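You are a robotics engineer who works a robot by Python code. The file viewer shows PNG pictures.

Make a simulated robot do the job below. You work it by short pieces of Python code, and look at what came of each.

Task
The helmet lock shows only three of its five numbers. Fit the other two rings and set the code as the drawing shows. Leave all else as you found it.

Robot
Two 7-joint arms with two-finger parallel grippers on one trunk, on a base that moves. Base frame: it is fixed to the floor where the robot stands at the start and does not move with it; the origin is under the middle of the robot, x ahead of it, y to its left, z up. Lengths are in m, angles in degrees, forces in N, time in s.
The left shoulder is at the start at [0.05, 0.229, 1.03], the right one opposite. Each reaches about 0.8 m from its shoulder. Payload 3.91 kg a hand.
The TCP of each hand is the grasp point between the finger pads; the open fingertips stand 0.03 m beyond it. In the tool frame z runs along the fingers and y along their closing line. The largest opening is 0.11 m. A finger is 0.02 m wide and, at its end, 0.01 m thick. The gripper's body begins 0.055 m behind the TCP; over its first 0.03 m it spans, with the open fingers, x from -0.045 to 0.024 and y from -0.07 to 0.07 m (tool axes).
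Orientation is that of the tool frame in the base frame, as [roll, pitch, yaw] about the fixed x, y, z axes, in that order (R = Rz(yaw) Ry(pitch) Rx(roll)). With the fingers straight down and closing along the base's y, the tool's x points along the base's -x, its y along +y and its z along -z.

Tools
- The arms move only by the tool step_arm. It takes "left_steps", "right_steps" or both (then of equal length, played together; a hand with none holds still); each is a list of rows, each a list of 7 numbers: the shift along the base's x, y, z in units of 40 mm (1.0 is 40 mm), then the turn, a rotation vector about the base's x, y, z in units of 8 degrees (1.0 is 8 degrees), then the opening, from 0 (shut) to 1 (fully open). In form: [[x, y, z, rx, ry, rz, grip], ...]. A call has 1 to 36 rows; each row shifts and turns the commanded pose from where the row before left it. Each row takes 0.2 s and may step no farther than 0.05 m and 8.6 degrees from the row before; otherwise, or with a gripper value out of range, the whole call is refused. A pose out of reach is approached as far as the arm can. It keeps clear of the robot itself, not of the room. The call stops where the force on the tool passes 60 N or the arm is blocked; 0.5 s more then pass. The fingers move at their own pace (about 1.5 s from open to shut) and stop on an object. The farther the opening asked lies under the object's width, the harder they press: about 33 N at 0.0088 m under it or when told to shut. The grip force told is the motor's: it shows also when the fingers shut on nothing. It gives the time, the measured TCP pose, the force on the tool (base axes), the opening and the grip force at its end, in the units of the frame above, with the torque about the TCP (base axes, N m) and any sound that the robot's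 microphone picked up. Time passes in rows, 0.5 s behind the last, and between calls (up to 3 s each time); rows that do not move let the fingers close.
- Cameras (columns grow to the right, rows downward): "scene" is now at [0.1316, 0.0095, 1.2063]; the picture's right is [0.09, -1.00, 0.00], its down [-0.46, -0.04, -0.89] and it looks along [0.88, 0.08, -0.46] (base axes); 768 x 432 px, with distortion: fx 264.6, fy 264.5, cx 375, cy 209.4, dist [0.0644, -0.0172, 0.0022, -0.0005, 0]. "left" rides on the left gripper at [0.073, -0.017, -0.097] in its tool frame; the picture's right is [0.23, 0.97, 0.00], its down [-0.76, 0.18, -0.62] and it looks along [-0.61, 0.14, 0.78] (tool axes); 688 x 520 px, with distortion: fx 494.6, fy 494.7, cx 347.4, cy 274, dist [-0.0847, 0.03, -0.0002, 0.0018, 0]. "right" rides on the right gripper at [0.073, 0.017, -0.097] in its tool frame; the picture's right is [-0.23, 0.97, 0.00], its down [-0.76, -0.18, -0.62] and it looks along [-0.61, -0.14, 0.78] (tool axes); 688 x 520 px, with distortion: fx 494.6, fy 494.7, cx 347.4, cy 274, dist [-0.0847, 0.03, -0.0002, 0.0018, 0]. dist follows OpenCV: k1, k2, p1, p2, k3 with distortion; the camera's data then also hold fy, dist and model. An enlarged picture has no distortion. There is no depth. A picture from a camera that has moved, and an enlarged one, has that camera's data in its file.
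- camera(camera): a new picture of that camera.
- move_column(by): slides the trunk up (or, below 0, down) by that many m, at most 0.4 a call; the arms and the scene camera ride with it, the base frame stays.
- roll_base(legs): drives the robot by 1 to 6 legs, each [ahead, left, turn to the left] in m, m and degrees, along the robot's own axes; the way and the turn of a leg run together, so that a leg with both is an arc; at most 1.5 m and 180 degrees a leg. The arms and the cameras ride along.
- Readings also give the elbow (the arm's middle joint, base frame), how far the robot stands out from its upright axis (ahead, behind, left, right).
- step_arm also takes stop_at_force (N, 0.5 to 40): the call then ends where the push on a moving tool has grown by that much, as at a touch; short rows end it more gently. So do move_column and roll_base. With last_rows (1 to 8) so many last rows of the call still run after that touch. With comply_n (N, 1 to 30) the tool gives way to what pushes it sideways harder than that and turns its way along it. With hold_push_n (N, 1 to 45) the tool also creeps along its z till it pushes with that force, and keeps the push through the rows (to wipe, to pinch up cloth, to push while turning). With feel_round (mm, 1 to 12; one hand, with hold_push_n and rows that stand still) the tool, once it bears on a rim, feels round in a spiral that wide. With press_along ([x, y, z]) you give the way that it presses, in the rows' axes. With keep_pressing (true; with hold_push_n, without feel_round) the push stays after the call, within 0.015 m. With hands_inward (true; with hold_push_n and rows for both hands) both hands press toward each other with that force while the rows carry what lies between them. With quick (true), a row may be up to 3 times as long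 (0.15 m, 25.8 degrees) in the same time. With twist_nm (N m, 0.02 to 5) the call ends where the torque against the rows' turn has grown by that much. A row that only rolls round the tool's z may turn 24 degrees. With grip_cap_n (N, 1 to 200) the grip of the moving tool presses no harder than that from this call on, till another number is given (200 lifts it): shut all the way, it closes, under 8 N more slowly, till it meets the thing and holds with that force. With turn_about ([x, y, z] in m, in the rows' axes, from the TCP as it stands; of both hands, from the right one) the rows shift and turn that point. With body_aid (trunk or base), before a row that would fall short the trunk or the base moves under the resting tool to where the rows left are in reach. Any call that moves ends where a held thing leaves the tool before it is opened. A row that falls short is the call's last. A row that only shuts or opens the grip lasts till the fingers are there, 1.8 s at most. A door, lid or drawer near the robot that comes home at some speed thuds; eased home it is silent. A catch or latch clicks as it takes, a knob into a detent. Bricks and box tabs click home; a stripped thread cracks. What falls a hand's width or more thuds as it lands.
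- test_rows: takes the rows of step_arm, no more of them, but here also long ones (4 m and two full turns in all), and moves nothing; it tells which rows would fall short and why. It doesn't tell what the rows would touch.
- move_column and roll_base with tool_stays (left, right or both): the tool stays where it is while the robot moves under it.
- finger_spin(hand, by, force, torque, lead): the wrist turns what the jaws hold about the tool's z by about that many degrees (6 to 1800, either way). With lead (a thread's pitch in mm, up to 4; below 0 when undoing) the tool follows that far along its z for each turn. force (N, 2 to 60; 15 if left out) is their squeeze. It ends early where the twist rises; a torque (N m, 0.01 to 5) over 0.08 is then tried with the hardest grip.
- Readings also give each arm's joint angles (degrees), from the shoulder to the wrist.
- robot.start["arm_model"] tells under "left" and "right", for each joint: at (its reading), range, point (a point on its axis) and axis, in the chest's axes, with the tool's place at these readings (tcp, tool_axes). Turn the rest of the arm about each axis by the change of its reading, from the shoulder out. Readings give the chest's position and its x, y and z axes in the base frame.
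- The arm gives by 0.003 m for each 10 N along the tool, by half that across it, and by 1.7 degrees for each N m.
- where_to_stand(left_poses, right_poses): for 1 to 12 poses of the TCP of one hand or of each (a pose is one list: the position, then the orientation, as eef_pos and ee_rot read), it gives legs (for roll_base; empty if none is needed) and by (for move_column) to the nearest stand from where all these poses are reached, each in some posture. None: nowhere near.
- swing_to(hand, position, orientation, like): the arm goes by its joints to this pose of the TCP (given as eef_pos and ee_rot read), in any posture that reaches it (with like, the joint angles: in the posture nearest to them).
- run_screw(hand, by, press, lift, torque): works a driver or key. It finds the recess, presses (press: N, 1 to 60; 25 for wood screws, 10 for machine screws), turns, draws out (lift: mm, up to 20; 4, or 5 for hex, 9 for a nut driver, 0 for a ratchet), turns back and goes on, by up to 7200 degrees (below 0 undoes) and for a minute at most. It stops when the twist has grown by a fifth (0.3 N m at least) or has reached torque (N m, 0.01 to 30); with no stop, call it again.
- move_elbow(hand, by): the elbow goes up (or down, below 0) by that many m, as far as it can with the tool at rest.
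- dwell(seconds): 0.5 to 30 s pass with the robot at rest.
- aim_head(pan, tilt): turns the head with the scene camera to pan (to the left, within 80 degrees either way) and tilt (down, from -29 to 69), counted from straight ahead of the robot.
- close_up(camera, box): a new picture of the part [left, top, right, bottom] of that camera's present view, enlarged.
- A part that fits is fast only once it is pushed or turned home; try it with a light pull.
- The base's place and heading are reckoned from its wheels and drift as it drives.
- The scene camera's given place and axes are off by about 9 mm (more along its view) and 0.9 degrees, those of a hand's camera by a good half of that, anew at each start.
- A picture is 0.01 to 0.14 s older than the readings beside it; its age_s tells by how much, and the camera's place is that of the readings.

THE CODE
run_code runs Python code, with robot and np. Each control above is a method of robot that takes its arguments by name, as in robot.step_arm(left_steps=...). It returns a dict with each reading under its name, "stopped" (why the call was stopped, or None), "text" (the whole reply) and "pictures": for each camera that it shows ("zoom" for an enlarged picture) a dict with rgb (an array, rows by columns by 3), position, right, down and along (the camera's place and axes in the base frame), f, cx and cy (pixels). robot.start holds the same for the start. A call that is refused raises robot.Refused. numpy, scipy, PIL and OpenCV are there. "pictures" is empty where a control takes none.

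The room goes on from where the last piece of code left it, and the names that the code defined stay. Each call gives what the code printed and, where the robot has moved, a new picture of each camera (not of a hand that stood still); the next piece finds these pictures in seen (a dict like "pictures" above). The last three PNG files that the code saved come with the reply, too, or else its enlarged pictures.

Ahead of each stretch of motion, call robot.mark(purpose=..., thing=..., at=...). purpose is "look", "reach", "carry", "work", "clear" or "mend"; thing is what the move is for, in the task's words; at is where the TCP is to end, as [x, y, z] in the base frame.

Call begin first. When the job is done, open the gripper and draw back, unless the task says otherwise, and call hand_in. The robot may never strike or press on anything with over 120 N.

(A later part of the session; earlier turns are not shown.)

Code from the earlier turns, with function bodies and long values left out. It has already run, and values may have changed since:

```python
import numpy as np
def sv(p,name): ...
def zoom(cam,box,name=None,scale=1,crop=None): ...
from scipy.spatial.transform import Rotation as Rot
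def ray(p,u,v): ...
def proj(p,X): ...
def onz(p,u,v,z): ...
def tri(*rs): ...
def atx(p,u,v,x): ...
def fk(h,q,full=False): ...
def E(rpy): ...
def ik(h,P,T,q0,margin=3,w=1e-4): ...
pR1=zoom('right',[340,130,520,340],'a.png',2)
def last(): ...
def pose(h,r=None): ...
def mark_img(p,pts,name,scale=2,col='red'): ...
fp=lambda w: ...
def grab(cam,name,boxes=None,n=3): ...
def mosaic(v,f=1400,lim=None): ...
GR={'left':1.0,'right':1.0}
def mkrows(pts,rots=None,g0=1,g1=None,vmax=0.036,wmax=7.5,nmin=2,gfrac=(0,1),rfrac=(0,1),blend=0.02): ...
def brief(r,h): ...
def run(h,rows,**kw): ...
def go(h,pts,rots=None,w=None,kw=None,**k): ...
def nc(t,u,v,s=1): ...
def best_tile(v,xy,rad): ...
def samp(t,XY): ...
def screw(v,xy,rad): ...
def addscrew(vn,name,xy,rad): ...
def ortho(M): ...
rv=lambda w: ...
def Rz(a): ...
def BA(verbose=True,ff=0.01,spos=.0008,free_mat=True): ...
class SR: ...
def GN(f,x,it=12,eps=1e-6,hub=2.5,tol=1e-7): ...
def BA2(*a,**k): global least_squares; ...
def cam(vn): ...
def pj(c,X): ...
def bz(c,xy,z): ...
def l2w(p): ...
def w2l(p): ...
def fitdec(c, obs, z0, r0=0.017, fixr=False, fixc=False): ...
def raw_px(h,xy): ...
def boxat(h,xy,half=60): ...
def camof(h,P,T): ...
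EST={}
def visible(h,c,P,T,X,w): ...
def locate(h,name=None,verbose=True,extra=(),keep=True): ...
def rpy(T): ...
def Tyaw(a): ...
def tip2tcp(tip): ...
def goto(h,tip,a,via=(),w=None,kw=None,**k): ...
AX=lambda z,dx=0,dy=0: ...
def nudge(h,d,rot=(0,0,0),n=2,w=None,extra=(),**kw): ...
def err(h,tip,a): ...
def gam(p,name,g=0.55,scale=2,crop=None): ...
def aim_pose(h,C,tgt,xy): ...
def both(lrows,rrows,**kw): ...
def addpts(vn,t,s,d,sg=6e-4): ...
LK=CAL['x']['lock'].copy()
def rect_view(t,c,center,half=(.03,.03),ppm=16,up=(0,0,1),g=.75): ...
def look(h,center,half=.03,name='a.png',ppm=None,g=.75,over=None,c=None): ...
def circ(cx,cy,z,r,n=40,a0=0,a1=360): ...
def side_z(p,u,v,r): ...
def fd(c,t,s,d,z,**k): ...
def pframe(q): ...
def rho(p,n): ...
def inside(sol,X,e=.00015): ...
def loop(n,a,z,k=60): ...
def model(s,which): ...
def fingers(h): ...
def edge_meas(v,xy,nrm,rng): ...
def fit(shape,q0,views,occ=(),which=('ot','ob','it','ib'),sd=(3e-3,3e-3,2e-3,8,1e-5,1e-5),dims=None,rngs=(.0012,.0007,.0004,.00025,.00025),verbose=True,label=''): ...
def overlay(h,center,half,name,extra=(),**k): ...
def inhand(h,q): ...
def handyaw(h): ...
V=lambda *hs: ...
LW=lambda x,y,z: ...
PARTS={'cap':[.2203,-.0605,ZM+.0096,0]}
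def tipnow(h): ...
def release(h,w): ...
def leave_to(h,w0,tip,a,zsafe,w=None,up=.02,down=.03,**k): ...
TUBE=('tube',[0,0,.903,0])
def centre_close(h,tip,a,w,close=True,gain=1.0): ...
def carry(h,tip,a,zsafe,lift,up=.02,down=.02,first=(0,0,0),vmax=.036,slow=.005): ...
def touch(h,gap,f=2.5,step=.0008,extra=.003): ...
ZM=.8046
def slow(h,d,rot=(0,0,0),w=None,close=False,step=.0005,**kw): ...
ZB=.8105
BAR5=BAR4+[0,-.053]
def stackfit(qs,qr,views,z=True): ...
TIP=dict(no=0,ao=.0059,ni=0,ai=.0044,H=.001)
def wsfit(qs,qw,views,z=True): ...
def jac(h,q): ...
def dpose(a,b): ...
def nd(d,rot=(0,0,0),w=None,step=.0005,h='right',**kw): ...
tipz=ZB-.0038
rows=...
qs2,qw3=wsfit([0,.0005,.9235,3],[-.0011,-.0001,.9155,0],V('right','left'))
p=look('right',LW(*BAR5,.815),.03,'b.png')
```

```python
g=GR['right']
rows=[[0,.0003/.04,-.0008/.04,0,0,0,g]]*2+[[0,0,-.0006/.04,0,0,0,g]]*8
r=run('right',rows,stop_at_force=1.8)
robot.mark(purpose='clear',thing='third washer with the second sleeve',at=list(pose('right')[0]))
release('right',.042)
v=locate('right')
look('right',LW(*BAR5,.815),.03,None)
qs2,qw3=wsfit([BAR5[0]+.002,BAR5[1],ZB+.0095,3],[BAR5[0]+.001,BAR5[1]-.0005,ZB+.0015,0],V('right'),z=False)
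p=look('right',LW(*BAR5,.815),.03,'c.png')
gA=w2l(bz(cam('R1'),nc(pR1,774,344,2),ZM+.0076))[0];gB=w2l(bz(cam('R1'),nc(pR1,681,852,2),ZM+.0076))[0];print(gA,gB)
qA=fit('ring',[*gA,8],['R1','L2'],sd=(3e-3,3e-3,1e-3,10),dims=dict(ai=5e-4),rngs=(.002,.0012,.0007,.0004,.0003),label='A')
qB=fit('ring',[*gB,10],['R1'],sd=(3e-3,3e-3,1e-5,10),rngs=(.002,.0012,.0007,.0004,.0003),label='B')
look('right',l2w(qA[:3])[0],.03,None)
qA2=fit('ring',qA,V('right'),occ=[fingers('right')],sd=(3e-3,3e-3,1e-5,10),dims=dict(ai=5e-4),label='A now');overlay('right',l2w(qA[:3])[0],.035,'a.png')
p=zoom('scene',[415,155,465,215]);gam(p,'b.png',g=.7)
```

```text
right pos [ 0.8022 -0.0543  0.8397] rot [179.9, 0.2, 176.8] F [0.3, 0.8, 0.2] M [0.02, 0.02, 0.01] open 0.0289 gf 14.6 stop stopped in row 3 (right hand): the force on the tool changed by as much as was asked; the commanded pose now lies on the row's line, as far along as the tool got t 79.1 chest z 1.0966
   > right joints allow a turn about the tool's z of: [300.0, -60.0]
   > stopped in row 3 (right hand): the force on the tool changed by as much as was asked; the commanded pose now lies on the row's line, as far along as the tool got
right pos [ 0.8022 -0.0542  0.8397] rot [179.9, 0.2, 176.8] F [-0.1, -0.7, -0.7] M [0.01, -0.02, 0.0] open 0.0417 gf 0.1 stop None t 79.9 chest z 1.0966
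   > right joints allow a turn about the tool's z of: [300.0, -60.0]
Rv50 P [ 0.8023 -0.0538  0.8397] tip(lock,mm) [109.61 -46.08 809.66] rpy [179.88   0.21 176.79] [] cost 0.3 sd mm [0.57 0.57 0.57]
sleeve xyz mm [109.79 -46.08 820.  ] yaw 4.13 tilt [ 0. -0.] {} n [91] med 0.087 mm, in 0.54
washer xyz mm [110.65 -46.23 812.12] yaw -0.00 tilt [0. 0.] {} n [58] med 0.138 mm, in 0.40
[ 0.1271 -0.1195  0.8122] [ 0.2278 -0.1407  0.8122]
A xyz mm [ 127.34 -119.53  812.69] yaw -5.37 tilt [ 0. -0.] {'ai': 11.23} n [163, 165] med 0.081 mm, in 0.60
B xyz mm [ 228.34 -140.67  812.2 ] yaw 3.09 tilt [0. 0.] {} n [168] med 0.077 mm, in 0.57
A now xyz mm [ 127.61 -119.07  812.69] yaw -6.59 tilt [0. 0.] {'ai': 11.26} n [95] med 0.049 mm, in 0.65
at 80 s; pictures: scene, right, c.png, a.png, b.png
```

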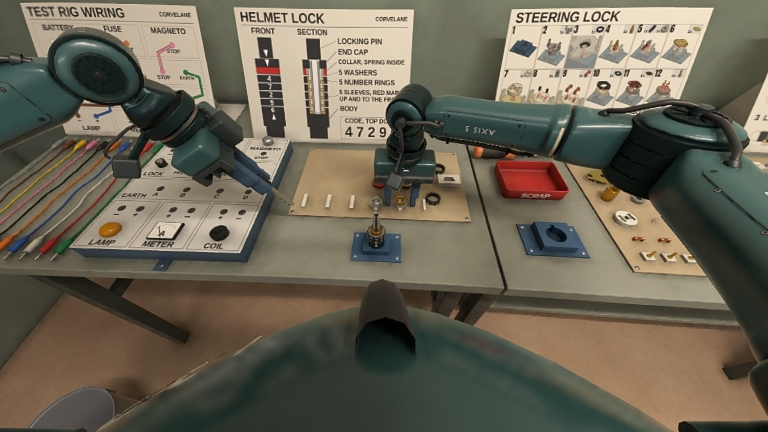

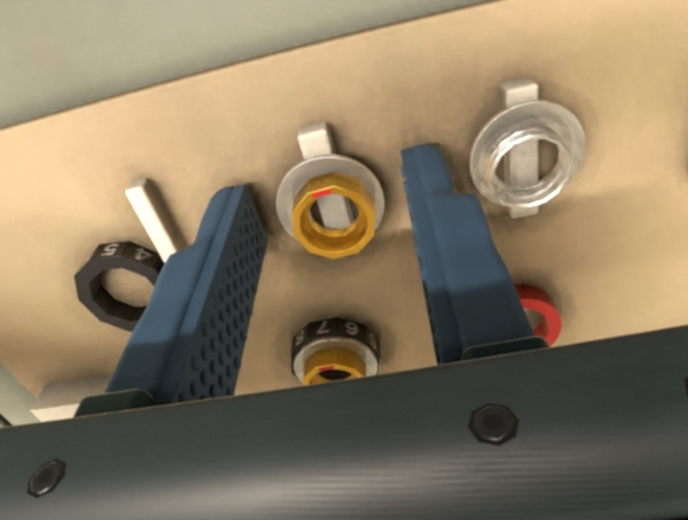

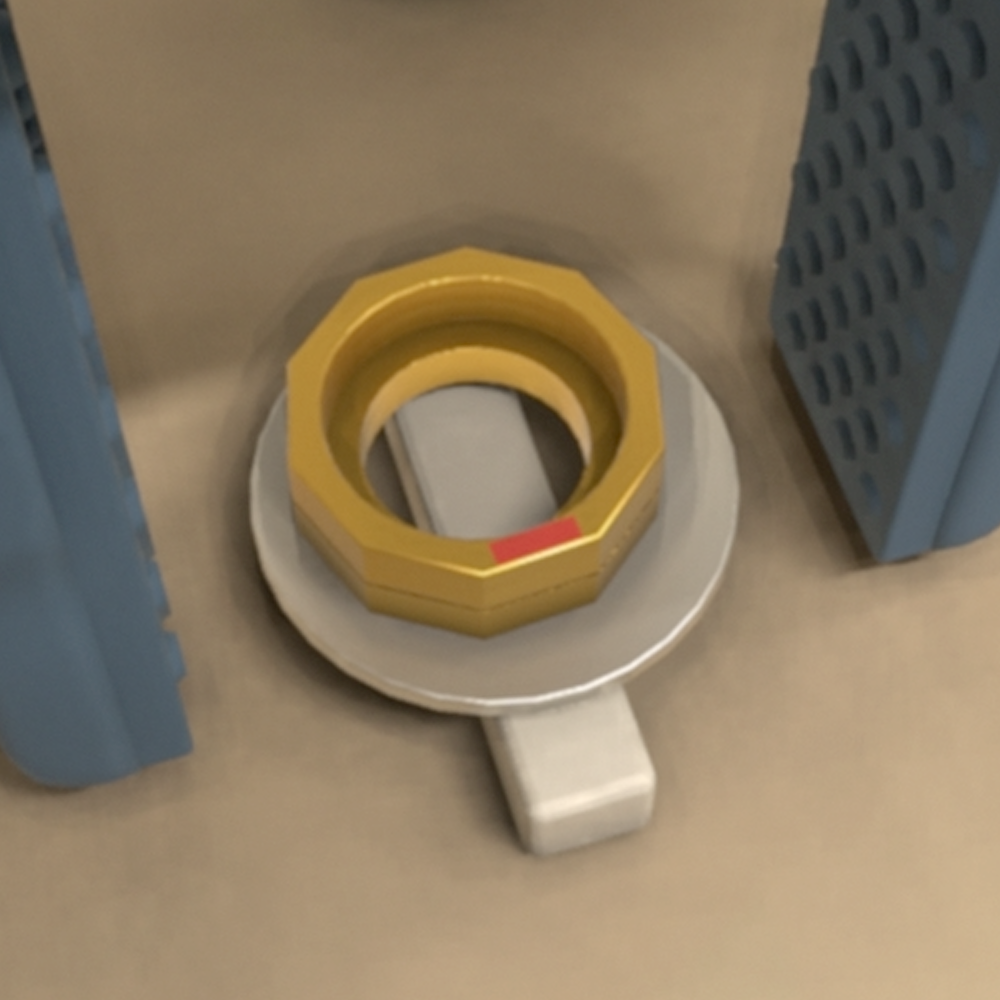

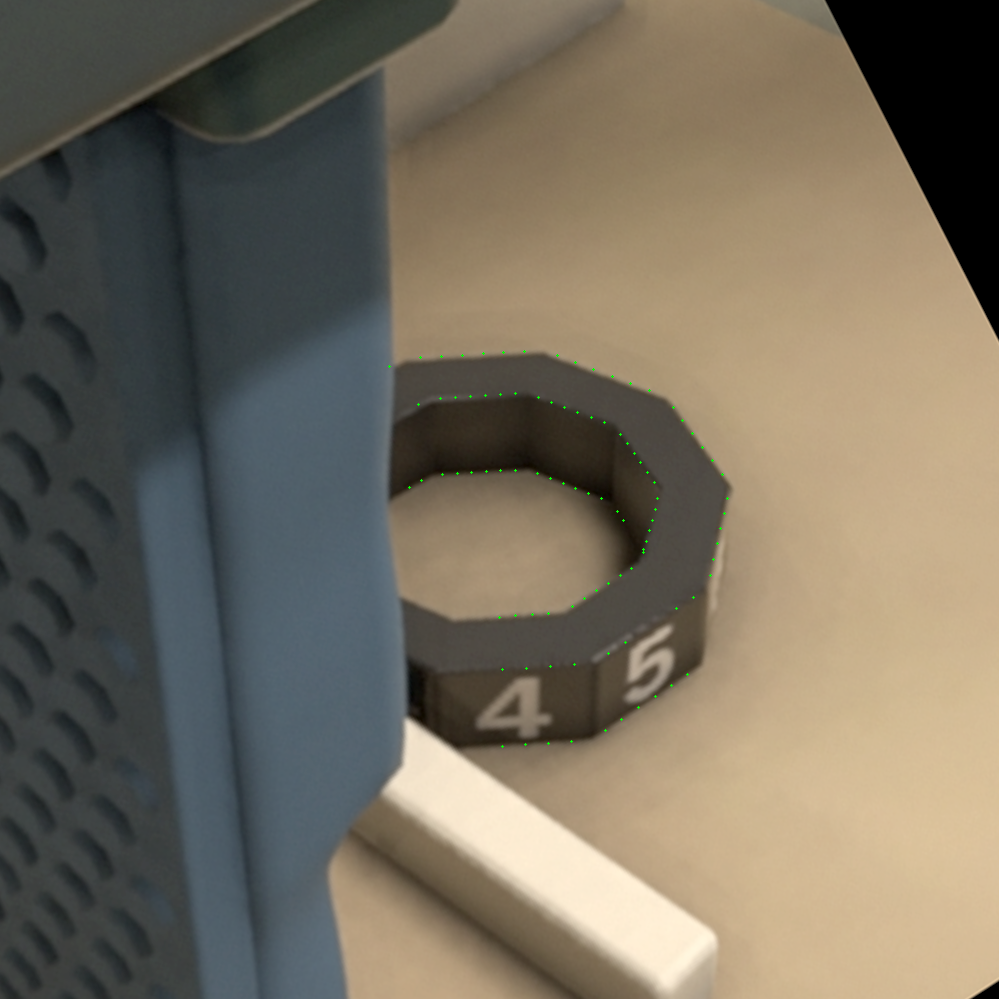

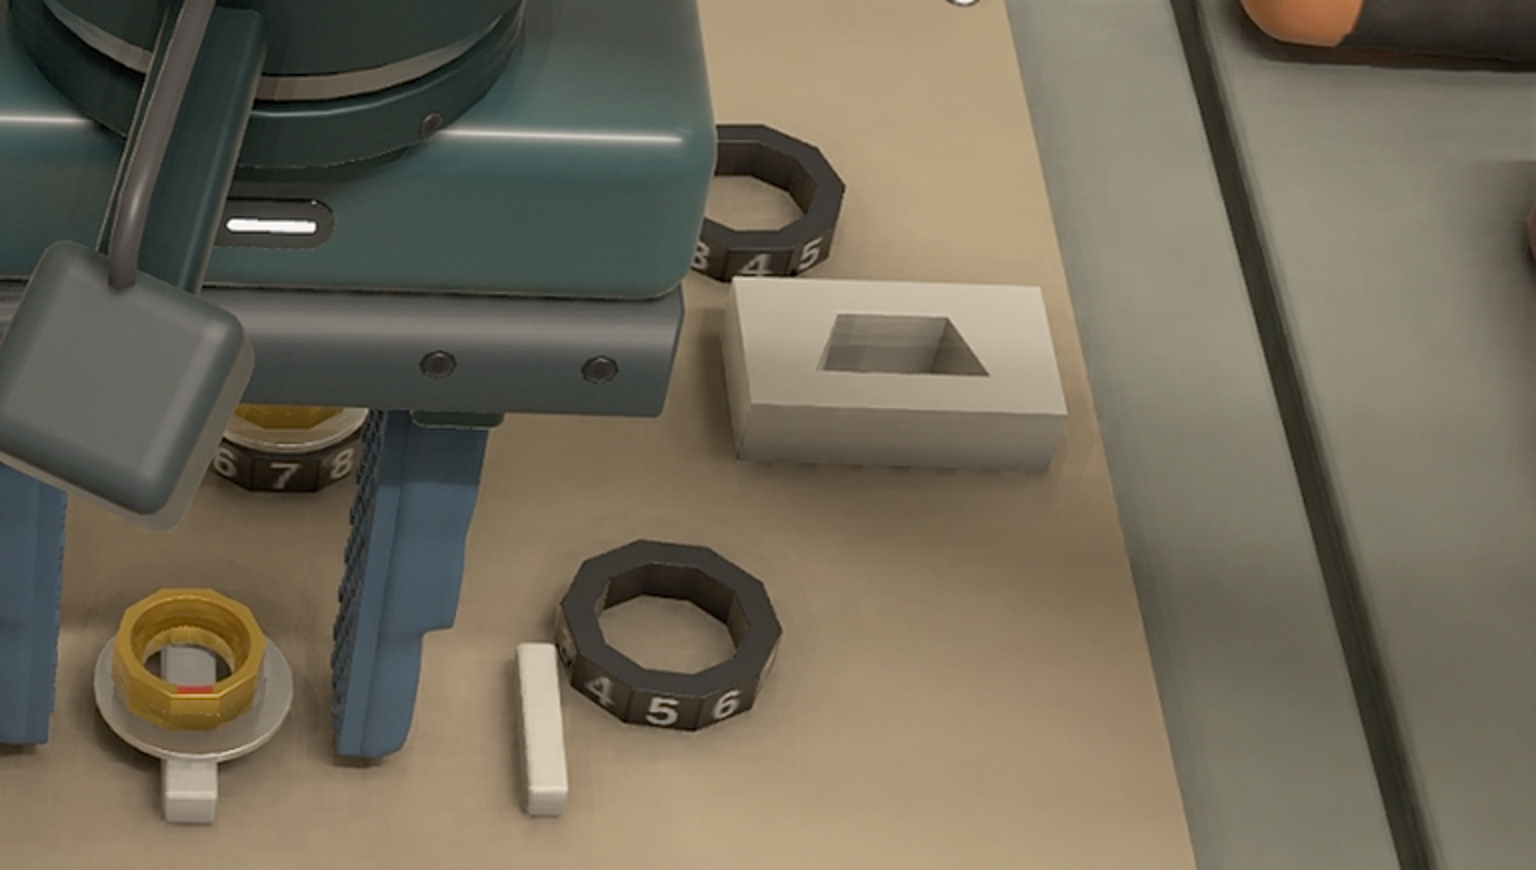

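```python
qs2,qw3=wsfit([.1105,-.046,ZB+.011,3],[.110,-.0465,ZB+.003,0],V('right'));print(inhand('right',qs2),inhand('right',qw3))
PARTS['w3']=[.1105,-.0465,ZB+.0015,0]
tipA=LW(.1274,-.1193,.8073)
robot.mark(purpose='reach',thing='near loose number ring',at=list(tip2tcp(tipA)))
P,T=EST['right'][:2];t0=tipnow('right');Tt=Tyaw(-96)
via=[np.r_[t0[:2],.856],np.r_[tipA[:2],.856],tipA]
rows=mkrows([tip2tcp(p)-P for p in via],np.degrees(Rot.from_matrix(Tt@T.T).as_rotvec()),GR['right'],blend=[.028,.03],rfrac=(.09,.9),wmax=8.5)
print(len(rows),robot.test_rows(right_steps=rows)['text'])
r=run('right',rows);EST['right']=(tip2tcp(tipA),Tt,None)
v=locate('right');look('right',l2w(qA[:3])[0],.03,None)
qA=fit('ring',qA2,V('right'),occ=[fingers('right')],sd=(3e-3,3e-3,2e-3,10),rngs=(.002,.0012,.0007,.0004,.00025),label='A');print(inhand('right',qA))
overlay('right',l2w(qA[:3])[0],.035,'a.png')
```

```text
sleeve xyz mm [111.17 -45.21 821.2 ] yaw 3.77 tilt [ 0. -0.] {} n [144] med 0.040 mm, in 0.98
washer xyz mm [109.98 -46.07 813.7 ] yaw -0.00 tilt [-0. -0.] {} n [57] med 0.037 mm, in 0.86
(array([ -1.61,   0.89, -11.53]), 3.64) (array([-0.39,  0.02, -4.04]), -0.13)
20 every row is in reach
right pos [ 0.814  -0.1279  0.8359] rot [179.9, -0.2, 80.8] F [0.4, 0.1, 0.6] M [0.0, 0.01, -0.03] open 0.0417 gf 0.0 stop None t 84.2 chest z 1.0966
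   > right joints allow a turn about the tool's z of: [200.0, -140.0]
Rv51 P [ 0.8147 -0.1283  0.8362] tip(lock,mm) [ 126.35 -119.62  806.24] rpy [179.89  -0.32  80.76] ['mNR'] cost 3.0 sd mm [0.27 0.38 0.38]
A xyz mm [ 126.81 -119.7   812.02] yaw -6.48 tilt [ 0. -0.] {} n [163] med 0.064 mm, in 0.73
(array([-0.  ,  0.47, -5.77]), 89.42)
at 84 s; pictures: scene, right, a.png
```

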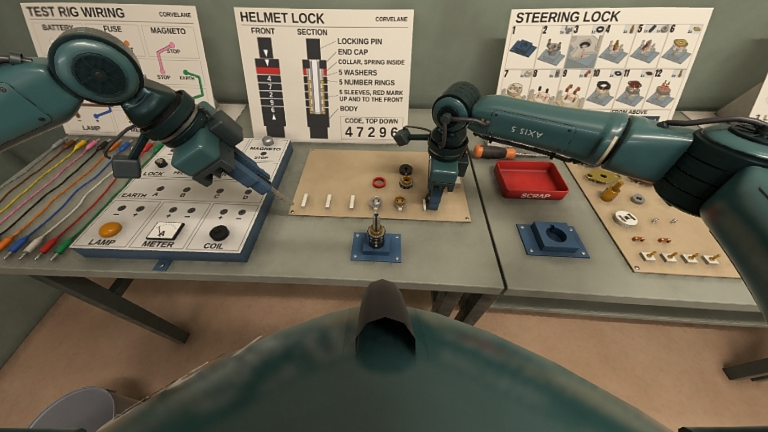

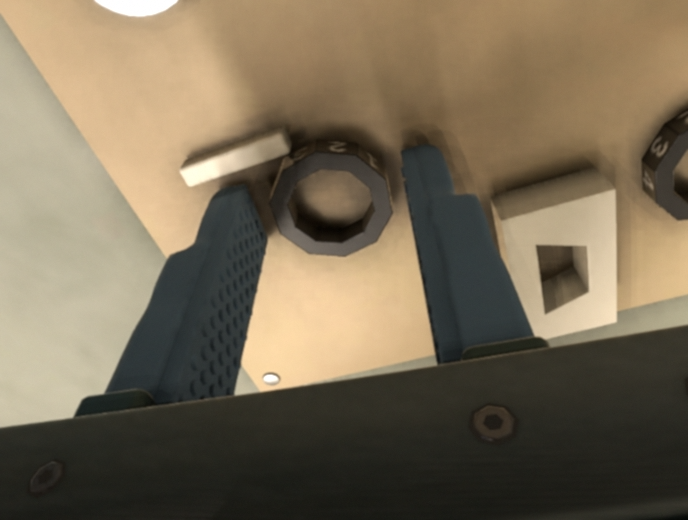

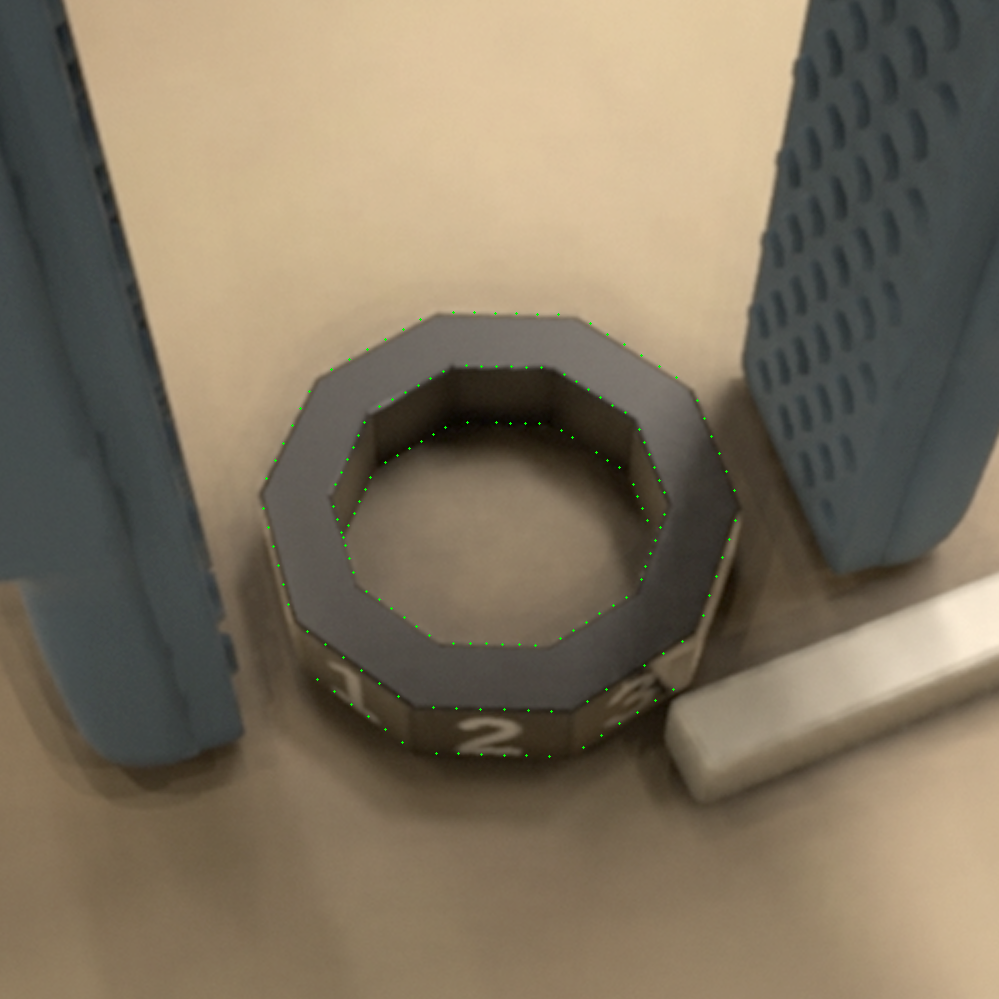

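```python
def arc(h,tip,a,z0,z1,ztop,w=None,vmax=.034,rfrac=None,tail=(),kw=None,wmax=8.0):
    """straight up to z0, over ztop, straight down from z1 to tip (all fingertip heights); tail: slow last steps down (m)"""
    P,T=EST[h][:2];t0=tipnow(h);tip=np.array(tip);Tt=Tyaw(a);g=GR[h]
    end=tip+[0,0,sum(tail)]
    za,zb=(ztop,ztop) if np.isscalar(ztop) else ztop
    via=[np.r_[t0[:2],za],np.r_[tip[:2],zb],end]
    L0=z0-t0[2];L1=z1-end[2];L=(za-t0[2])+np.linalg.norm(via[1]-via[0])+(zb-end[2])-.35*((za-z0)+(zb-z1))
    rows=mkrows([tip2tcp(p)-P for p in via],np.degrees(Rot.from_matrix(Tt@T.T).as_rotvec()),g,None if w is None else w/.11,blend=[za-z0,zb-z1],rfrac=rfrac or (L0/L*.8,1-L1/L*.8),gfrac=(L0/L,1-L1/L),vmax=vmax,wmax=wmax)
    rows+=[[0,0,-s/.04,0,0,0,rows[-1][6]] for s in tail]
    r=run(h,rows,**(kw or {}));EST[h]=(tip2tcp(tip),Tt,None) if not r['stopped'] else (*pose(h),None);return r
r=run('right',[[0,0,0,0,0,0,0]],grip_cap_n=200)
v=locate('right');look('right',l2w(qA[:3])[0],.03,None)
qA=fit('ring',qA,V('right'),occ=[fingers('right')],sd=(1e-3,1e-3,1e-3,5),rngs=(.001,.0007,.0004,.00025),label='A');ih=inhand('right',qA);print(ih)
vL=locate('left');look('left',AX(.862),.025,None)
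qs3=fit('sleeve',[0,0,.8646,2],V('left'),occ=[TUBE],which=('ot','ob','it'),sd=(1e-3,2e-4,1e-3,5),rngs=(.0007,.0004,.00025,.00025))
qb=fit('body',[0,0,.8372,1.5],V('left'),occ=[('ring',[0,0,.845,2])],which=('ob',),sd=(1e-4,1e-4,1e-3,5),rngs=(.0007,.0004,.00025,.00025))
robot.mark(purpose='carry',thing='number ring, 2 to the front, onto the third sleeve',at=list(tip2tcp(AX(.8585))))
r=arc('right',AX(.870),20.5,.83,.912,(.92,.945),rfrac=(.06,.85))
v=locate('right');vL=locate('left')
p=look('right',AX(.87),.028,'a.png');p=look('left',AX(.868),.028,'b.png')
```

```text
right pos [ 0.8139 -0.1279  0.8359] rot [179.9, -0.2, 80.8] F [0.4, 0.4, 0.1] M [0.01, -0.01, -0.01] open 0.0311 gf 33.1 stop None t 85.0 chest z 1.0966
   > right joints allow a turn about the tool's z of: [200.0, -140.0]
Rv52 P [ 0.815  -0.1284  0.836 ] tip(lock,mm) [ 126.67 -119.65  806.03] rpy [179.88  -0.33  80.78] ['mNR'] cost 3.8 sd mm [0.27 0.38 0.38]
A xyz mm [ 126.49 -119.79  811.7 ] yaw -5.75 tilt [ 0. -0.] {} n [145] med 0.060 mm, in 0.76
(array([-0.13, -0.15, -5.67]), 90.13)
Lv53 P [0.733  0.1958 0.9592] tip(lock,mm) [ 30.83 187.01 932.16] rpy [179.86  25.82 108.96] ['sNR', 'sNL', 'sFL', 'mNR', 'mNL', 'mFL'] cost 2.9 sd mm [0.15 0.13 0.15]
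sleeve xyz mm [ -0.02   0.05 864.77] yaw 3.05 tilt [-0. -0.] {} n [112] med 0.044 mm, in 0.82
body xyz mm [ -0.01   0.   836.7 ] yaw 3.03 tilt [0. 0.] {} n [22] med 0.042 mm, in 0.82
right pos [ 0.6956 -0.0009  0.8987] rot [-179.8, 0.2, -163.2] F [-0.4, -0.5, 0.2] M [-0.02, -0.02, 0.0] open 0.0311 gf 32.9 stop None t 90.7 chest z 1.0966
   > right joints allow a turn about the tool's z of: [280.0, -60.0]
Rv54 P [ 0.6955 -0.0014  0.8998] tip(lock,mm) [ -0.04  -0.09 869.78] rpy [180.17   0.09 196.81] ['sNR', 'sNL', 'sFR', 'mNL'] cost 3.5 sd mm [0.1  0.08 0.08]
Lv55 P [0.733  0.1959 0.9591] tip(lock,mm) [ 30.83 187.04 932.14] rpy [179.85  25.82 108.96] ['sNR', 'sNL', 'sFL', 'mNL', 'mFL'] cost 2.6 sd mm [0.15 0.15 0.16]
at 91 s; pictures: scene, right, a.png, b.png
```

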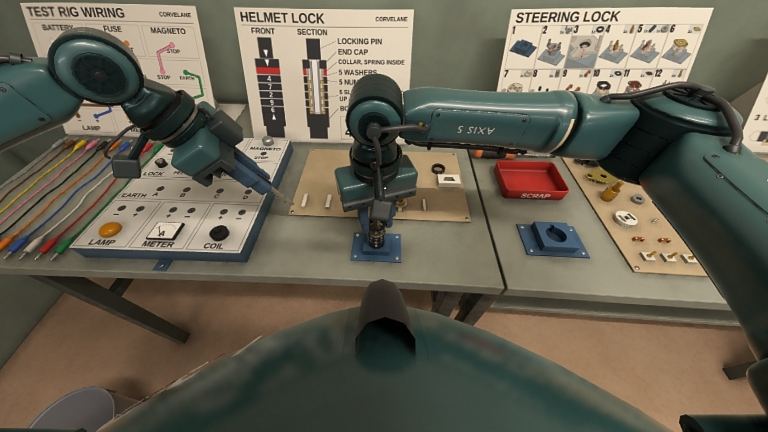

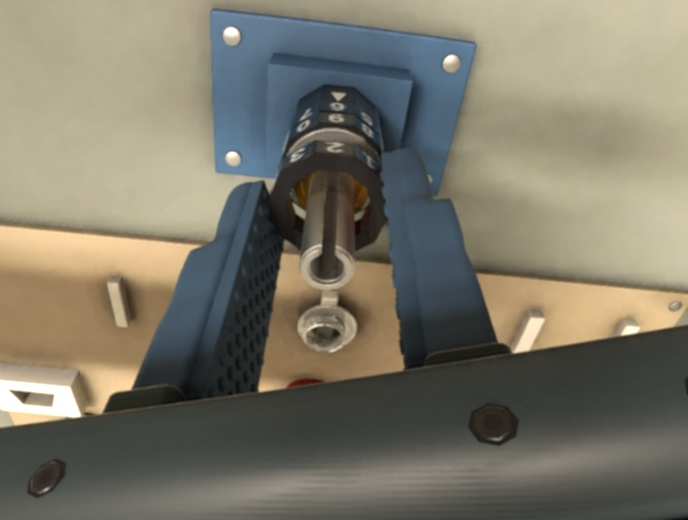

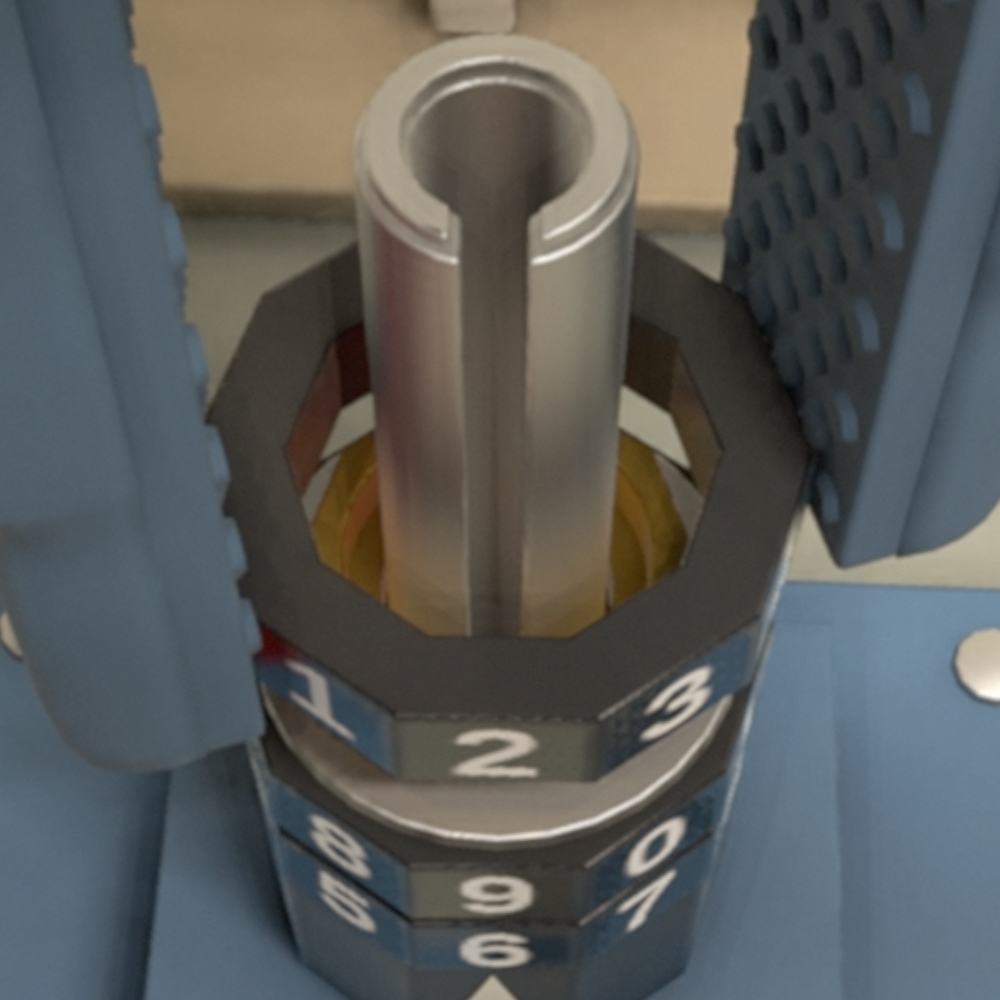

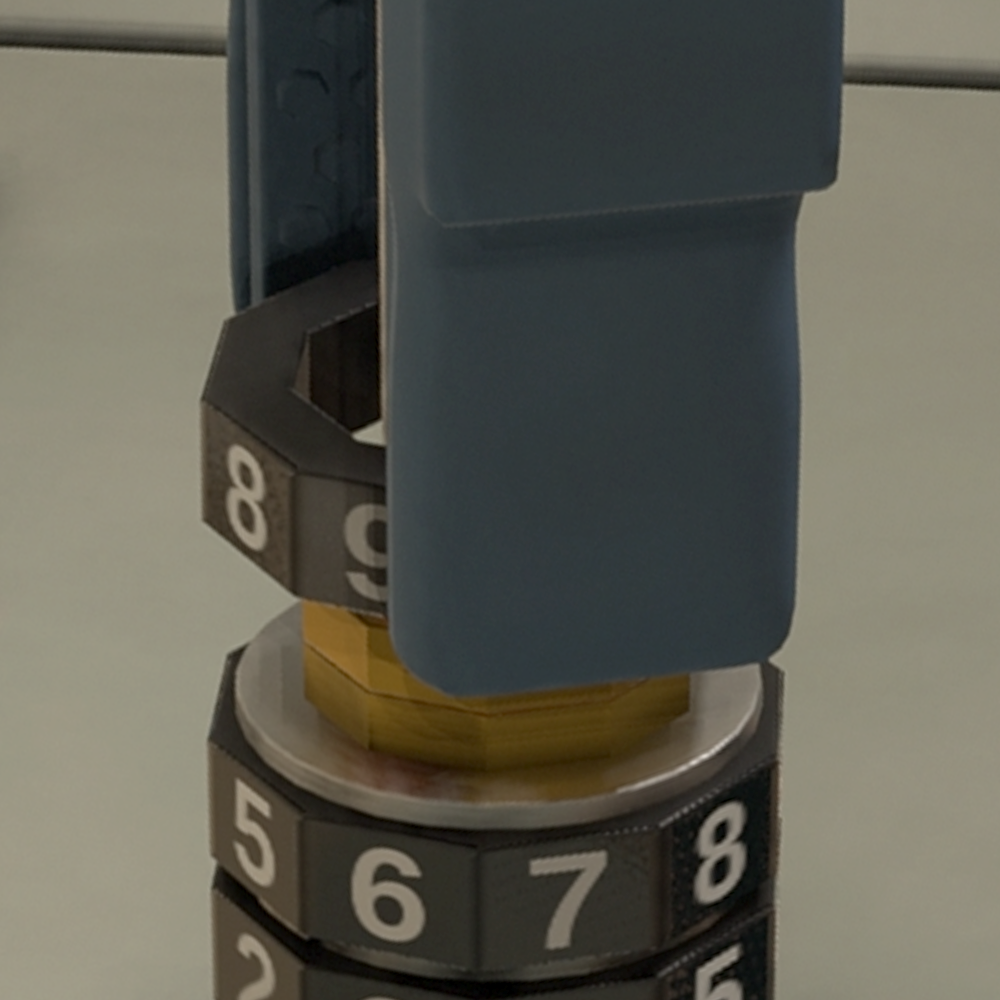

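```python
F=fingers('right')
qr=fit('ring',[0,0,.8755,2.2],V('right','left'),occ=[TUBE,F],sd=(1e-3,1e-3,1e-3,5),rngs=(.0009,.0006,.0004,.00025,.00025));print(inhand('right',qr))
qs=fit('sleeve',qs3,['Rv47','Lv53'],occ=[TUBE,('washer',[-.001,0,.9154,0])],which=('ot','ob','it'),sd=(1e-3,1e-3,1e-3,5),rngs=(.0007,.0004,.00025,.00025))
off=(qs-qr)[:2];print('offset',off*1000)
if np.linalg.norm(off)<.00045:
    d=Rz(LK[2])@np.r_[off,0]*.5
    rows=[[d[0]/.04,d[1]/.04,-.0012/.04,0,0,.5/8,0]]+[[0,0,-.001/.04,0,0,0,0]]*12
    r=run('right',rows,stop_at_force=3.5)
    v=locate('right');vL=locate('left')
    p=look('right',AX(.865),.028,'a.png');p=look('left',AX(.865),.028,'b.png')
```

```text
ring xyz mm [ -0.12  -0.15 875.96] yaw 1.28 tilt [-0. -0.] {} n [107, 46] med 0.079 mm, in 0.60
(array([ 0.08, -0.04, -6.19]), -18.87)
sleeve xyz mm [ -0.13   0.32 864.92] yaw 2.84 tilt [-0.  0.] {} n [107, 110] med 0.056 mm, in 0.71
offset [-0.0073  0.4664]
at 91 s; pictures: none, as the robot has not moved
```

```python
rows=[[0,.0002/.04,-.001/.04,0,0,.65/8,0]]*2+[[0,0,-.001/.04,0,0,0,0]]*12
r=run('right',rows,stop_at_force=3.5)
v=locate('right');vL=locate('left')
p=look('right',AX(.865),.028,'a.png');p=look('left',AX(.865),.028,'b.png')
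```

```text
right pos [0.6951 0.0013 0.8967] rot [-179.7, 0.0, -161.7] F [0.0, -0.5, 1.1] M [-0.03, 0.04, 0.03] open 0.0311 gf 33.0 stop stopped in row 7 (right hand): the force on the tool changed by as much as was asked; the commanded pose now lies on the row's line, as far along as the tool got t 92.5 chest z 1.0966
   > right joints allow a turn about the tool's z of: [280.0, -60.0]
   > stopped in row 7 (right hand): the force on the tool changed by as much as was asked; the commanded pose now lies on the row's line, as far along as the tool got
Rv56 P [0.6953 0.0002 0.8967] tip(lock,mm) [ -0.41   1.5  866.68] rpy [180.17   0.05 198.35] ['sNR', 'sNL', 'sFR', 'mNL'] cost 2.8 sd mm [0.1  0.08 0.08]
Lv57 P [0.7329 0.1959 0.9591] tip(lock,mm) [ 30.72 187.04 932.09] rpy [179.86  25.83 108.96] ['sNR', 'sNL', 'sFL', 'mNL', 'mFL'] cost 2.3 sd mm [0.15 0.15 0.16]
at 93 s; pictures: scene, right, a.png, b.png
```

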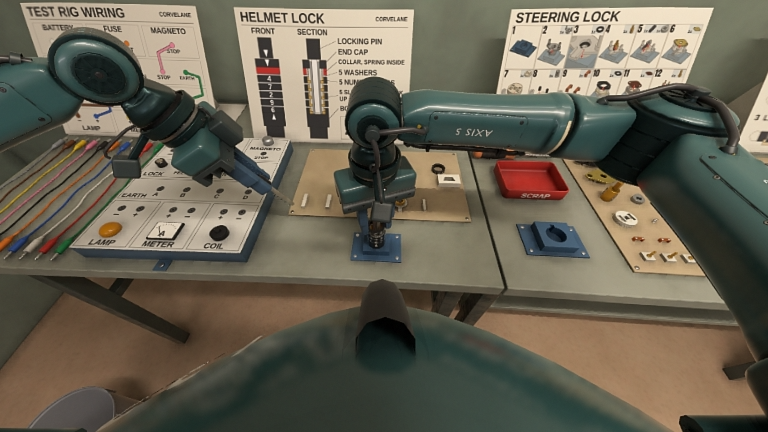

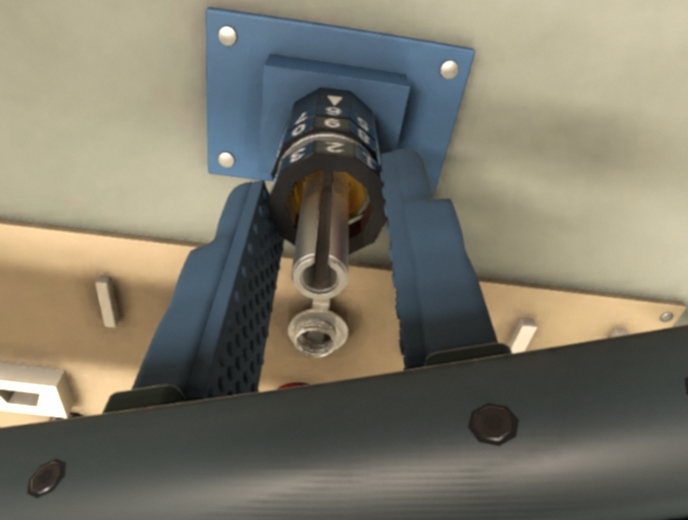

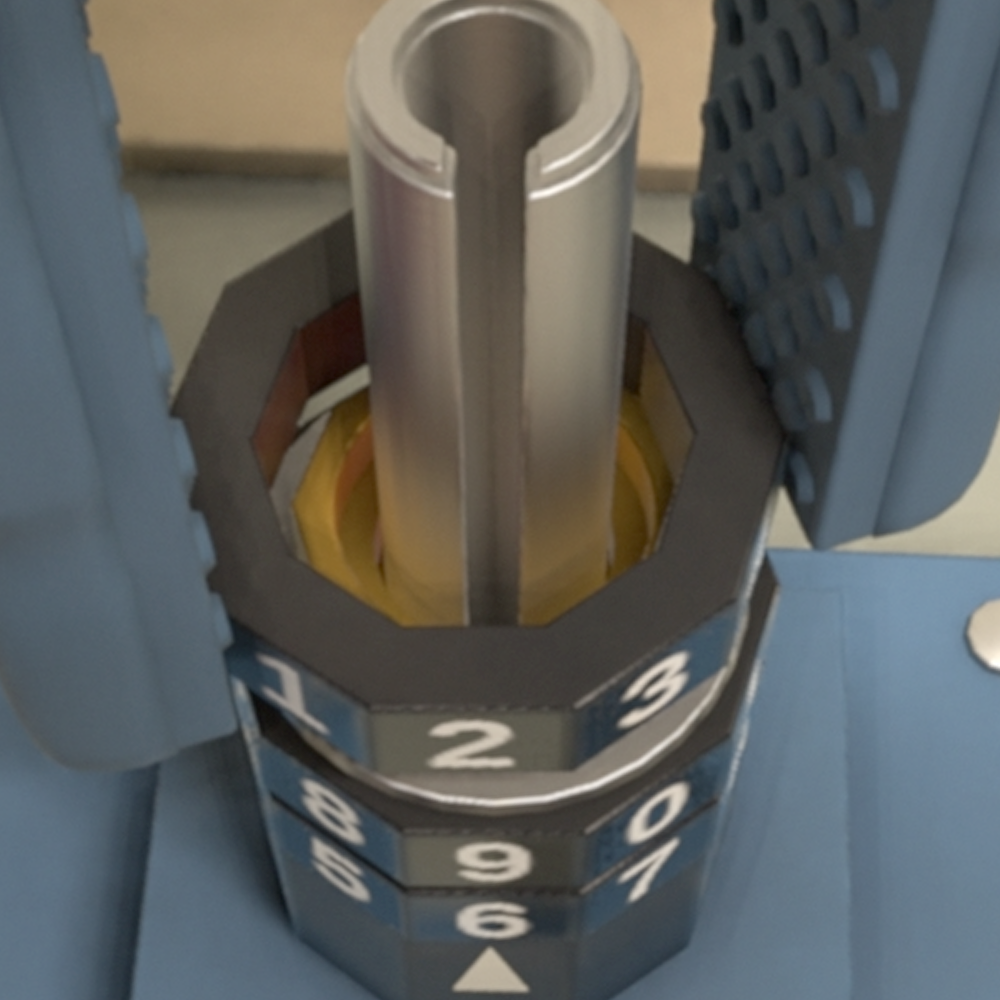

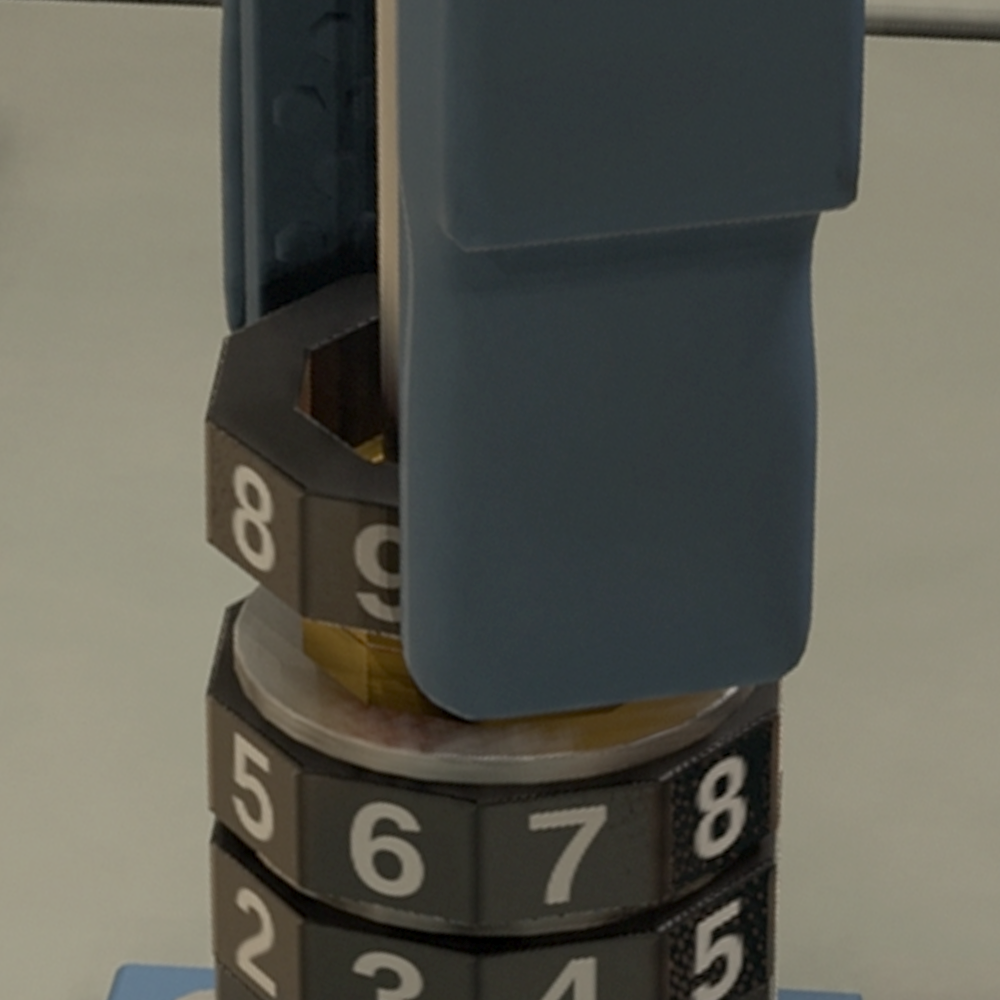

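```python
rows=[[.00008/.04,-.0003/.04,0,0,0,0,0]]*6+[[0,0,0,0,0,0,0]]*3
r=run('right',rows,hold_push_n=2.5)
v=locate('right');vL=locate('left')
p=look('right',AX(.862),.028,'a.png');p=look('left',AX(.862),.028,'b.png')
```

```text
right pos [ 0.6954 -0.0008  0.8959] rot [-179.7, 0.0, -161.7] F [0.0, 1.1, 3.1] M [-0.01, -0.01, -0.02] open 0.0311 gf 32.8 stop None t 94.5 chest z 1.0966
   > right joints allow a turn about the tool's z of: [280.0, -60.0]
Rv58 P [ 0.6958 -0.0016  0.8965] tip(lock,mm) [  0.3   -0.23 866.47] rpy [180.19   0.09 198.32] ['sNR', 'sNL', 'sFR', 'mNL'] cost 3.6 sd mm [0.1  0.08 0.08]
Lv59 P [0.7329 0.1959 0.9592] tip(lock,mm) [ 30.7  187.04 932.17] rpy [179.84  25.83 108.96] ['sNR', 'sNL', 'sFL', 'mNL', 'mFL'] cost 2.2 sd mm [0.15 0.15 0.16]
at 95 s; pictures: scene, a.png, b.png
```

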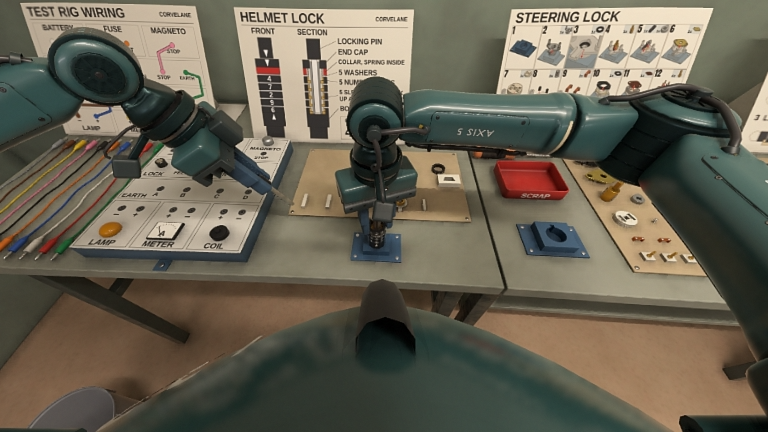

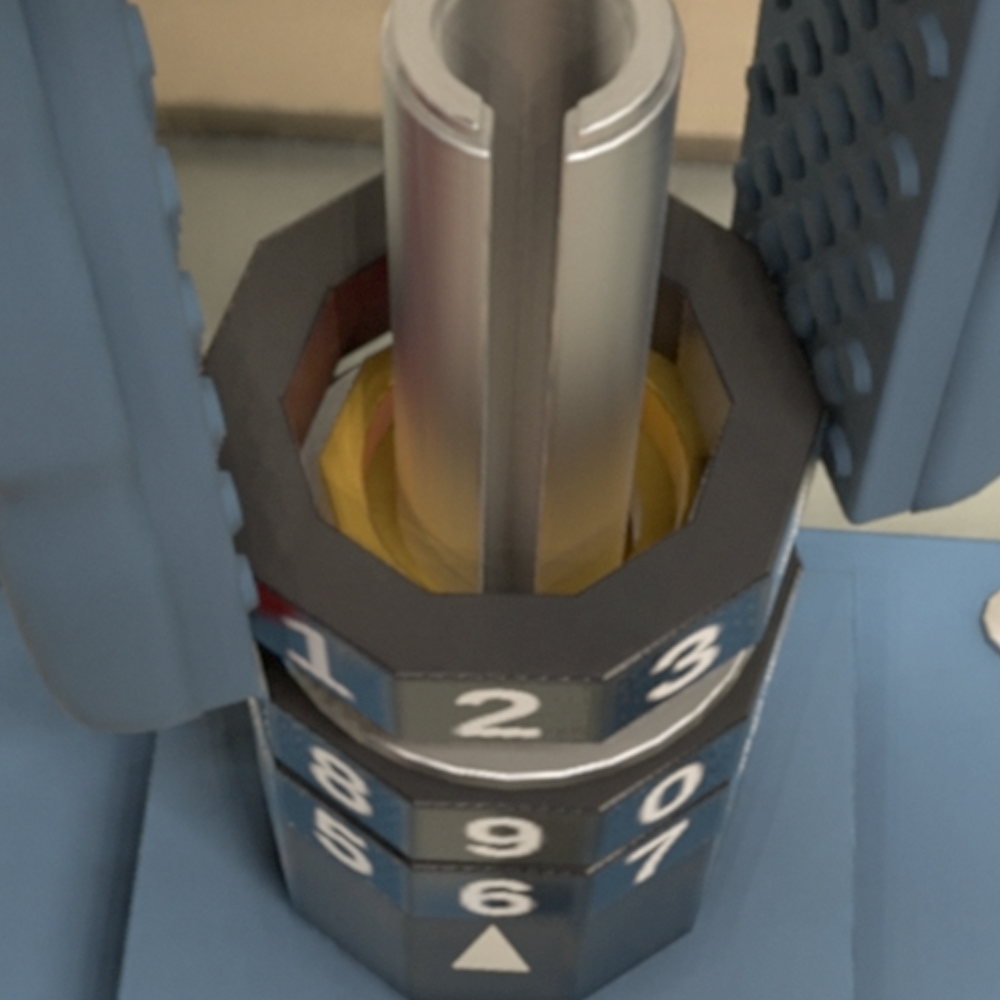

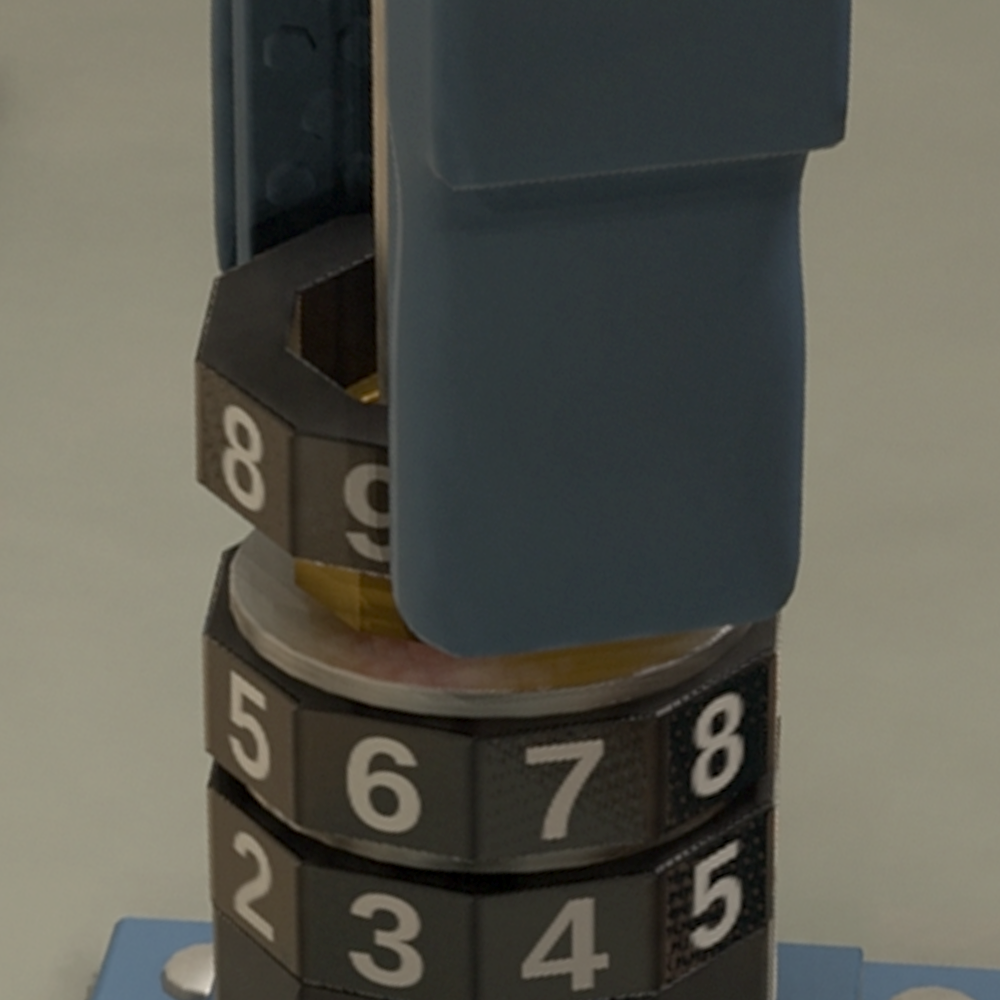

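```python
robot.mark(purpose='mend',thing='number ring onto the third sleeve',at=list(tip2tcp(AX(.8675))))
r=run('right',[[0,0,.0006/.04,0,0,0,0]]*3)
def ringstate(qr0,qs0,zc=.865,show=True,top=()):
    v=locate('right');vL=locate('left');look('right',AX(zc),.028,None);look('left',AX(zc),.028,None);F=fingers('right')
    qt=fit(TIP,[0,0,.9028,0],V('right'),which=('ot','it'),sd=(1e-3,1e-3,1e-5,1e-3),rngs=(.0009,.0005,.0003,.0002),label='tube tip')
    qr=fit('ring',qr0,V('right','left'),occ=[TUBE,F,*top],sd=(1e-3,1e-3,1e-3,5),rngs=(.0009,.0006,.0004,.00025,.00025));print(inhand('right',qr))
    qs=fit('sleeve',qs0,V('right','left'),occ=[TUBE,F,('ring',qr),*top],which=('ot','ob','it'),sd=(1e-3,1e-3,1e-4,2),rngs=(.0009,.0006,.0004,.00025,.00025))
    print('sleeve - ring mm',np.round((qs-qr)[:2]*1000,2),'gap',round((qr[2]-.0076-qs[2])*1000,2))
    if show: overlay('right',AX(zc),.028,'a.png');overlay('left',AX(zc),.028,'b.png')
    return qr,qs
qr,qs=ringstate([.0002,-.0003,.8737,3],[0,-.0003,.8647,3])
```

```text
right pos [ 0.6955 -0.0009  0.896 ] rot [-179.7, -0.1, -161.7] F [0.0, 0.5, 0.5] M [0.01, 0.0, 0.02] open 0.0311 gf 32.5 stop None t 95.2 chest z 1.0966
   > right joints allow a turn about the tool's z of: [280.0, -60.0]
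Rv60 P [ 0.6959 -0.0017  0.8966] tip(lock,mm) [  0.36  -0.37 866.6 ] rpy [180.2    0.04 198.31] ['sNR', 'sNL', 'sFR', 'mNL'] cost 4.0 sd mm [0.1  0.08 0.08]
Lv61 P [0.7329 0.1959 0.9591] tip(lock,mm) [ 30.78 187.04 932.11] rpy [179.85  25.82 108.96] ['sNR', 'sNL', 'sFL', 'mNL', 'mFL'] cost 2.6 sd mm [0.15 0.15 0.16]
tube tip xyz mm [ -0.48  -0.24 902.8 ] yaw -0.00 tilt [0. 0.] {} n [73] med 0.099 mm, in 0.51
ring xyz mm [  0.25  -0.4  872.76] yaw 2.77 tilt [-0. -0.] {} n [106, 47] med 0.077 mm, in 0.59
(array([ 0.11, -0.01, -6.16]), -18.87)
sleeve xyz mm [  0.16  -1.11 865.15] yaw 3.32 tilt [0. 0.] {} n [29, 8] med 0.071 mm, in 0.59
sleeve - ring mm [-0.09 -0.71] gap 0.0
at 95 s; pictures: scene, a.png, b.png
```

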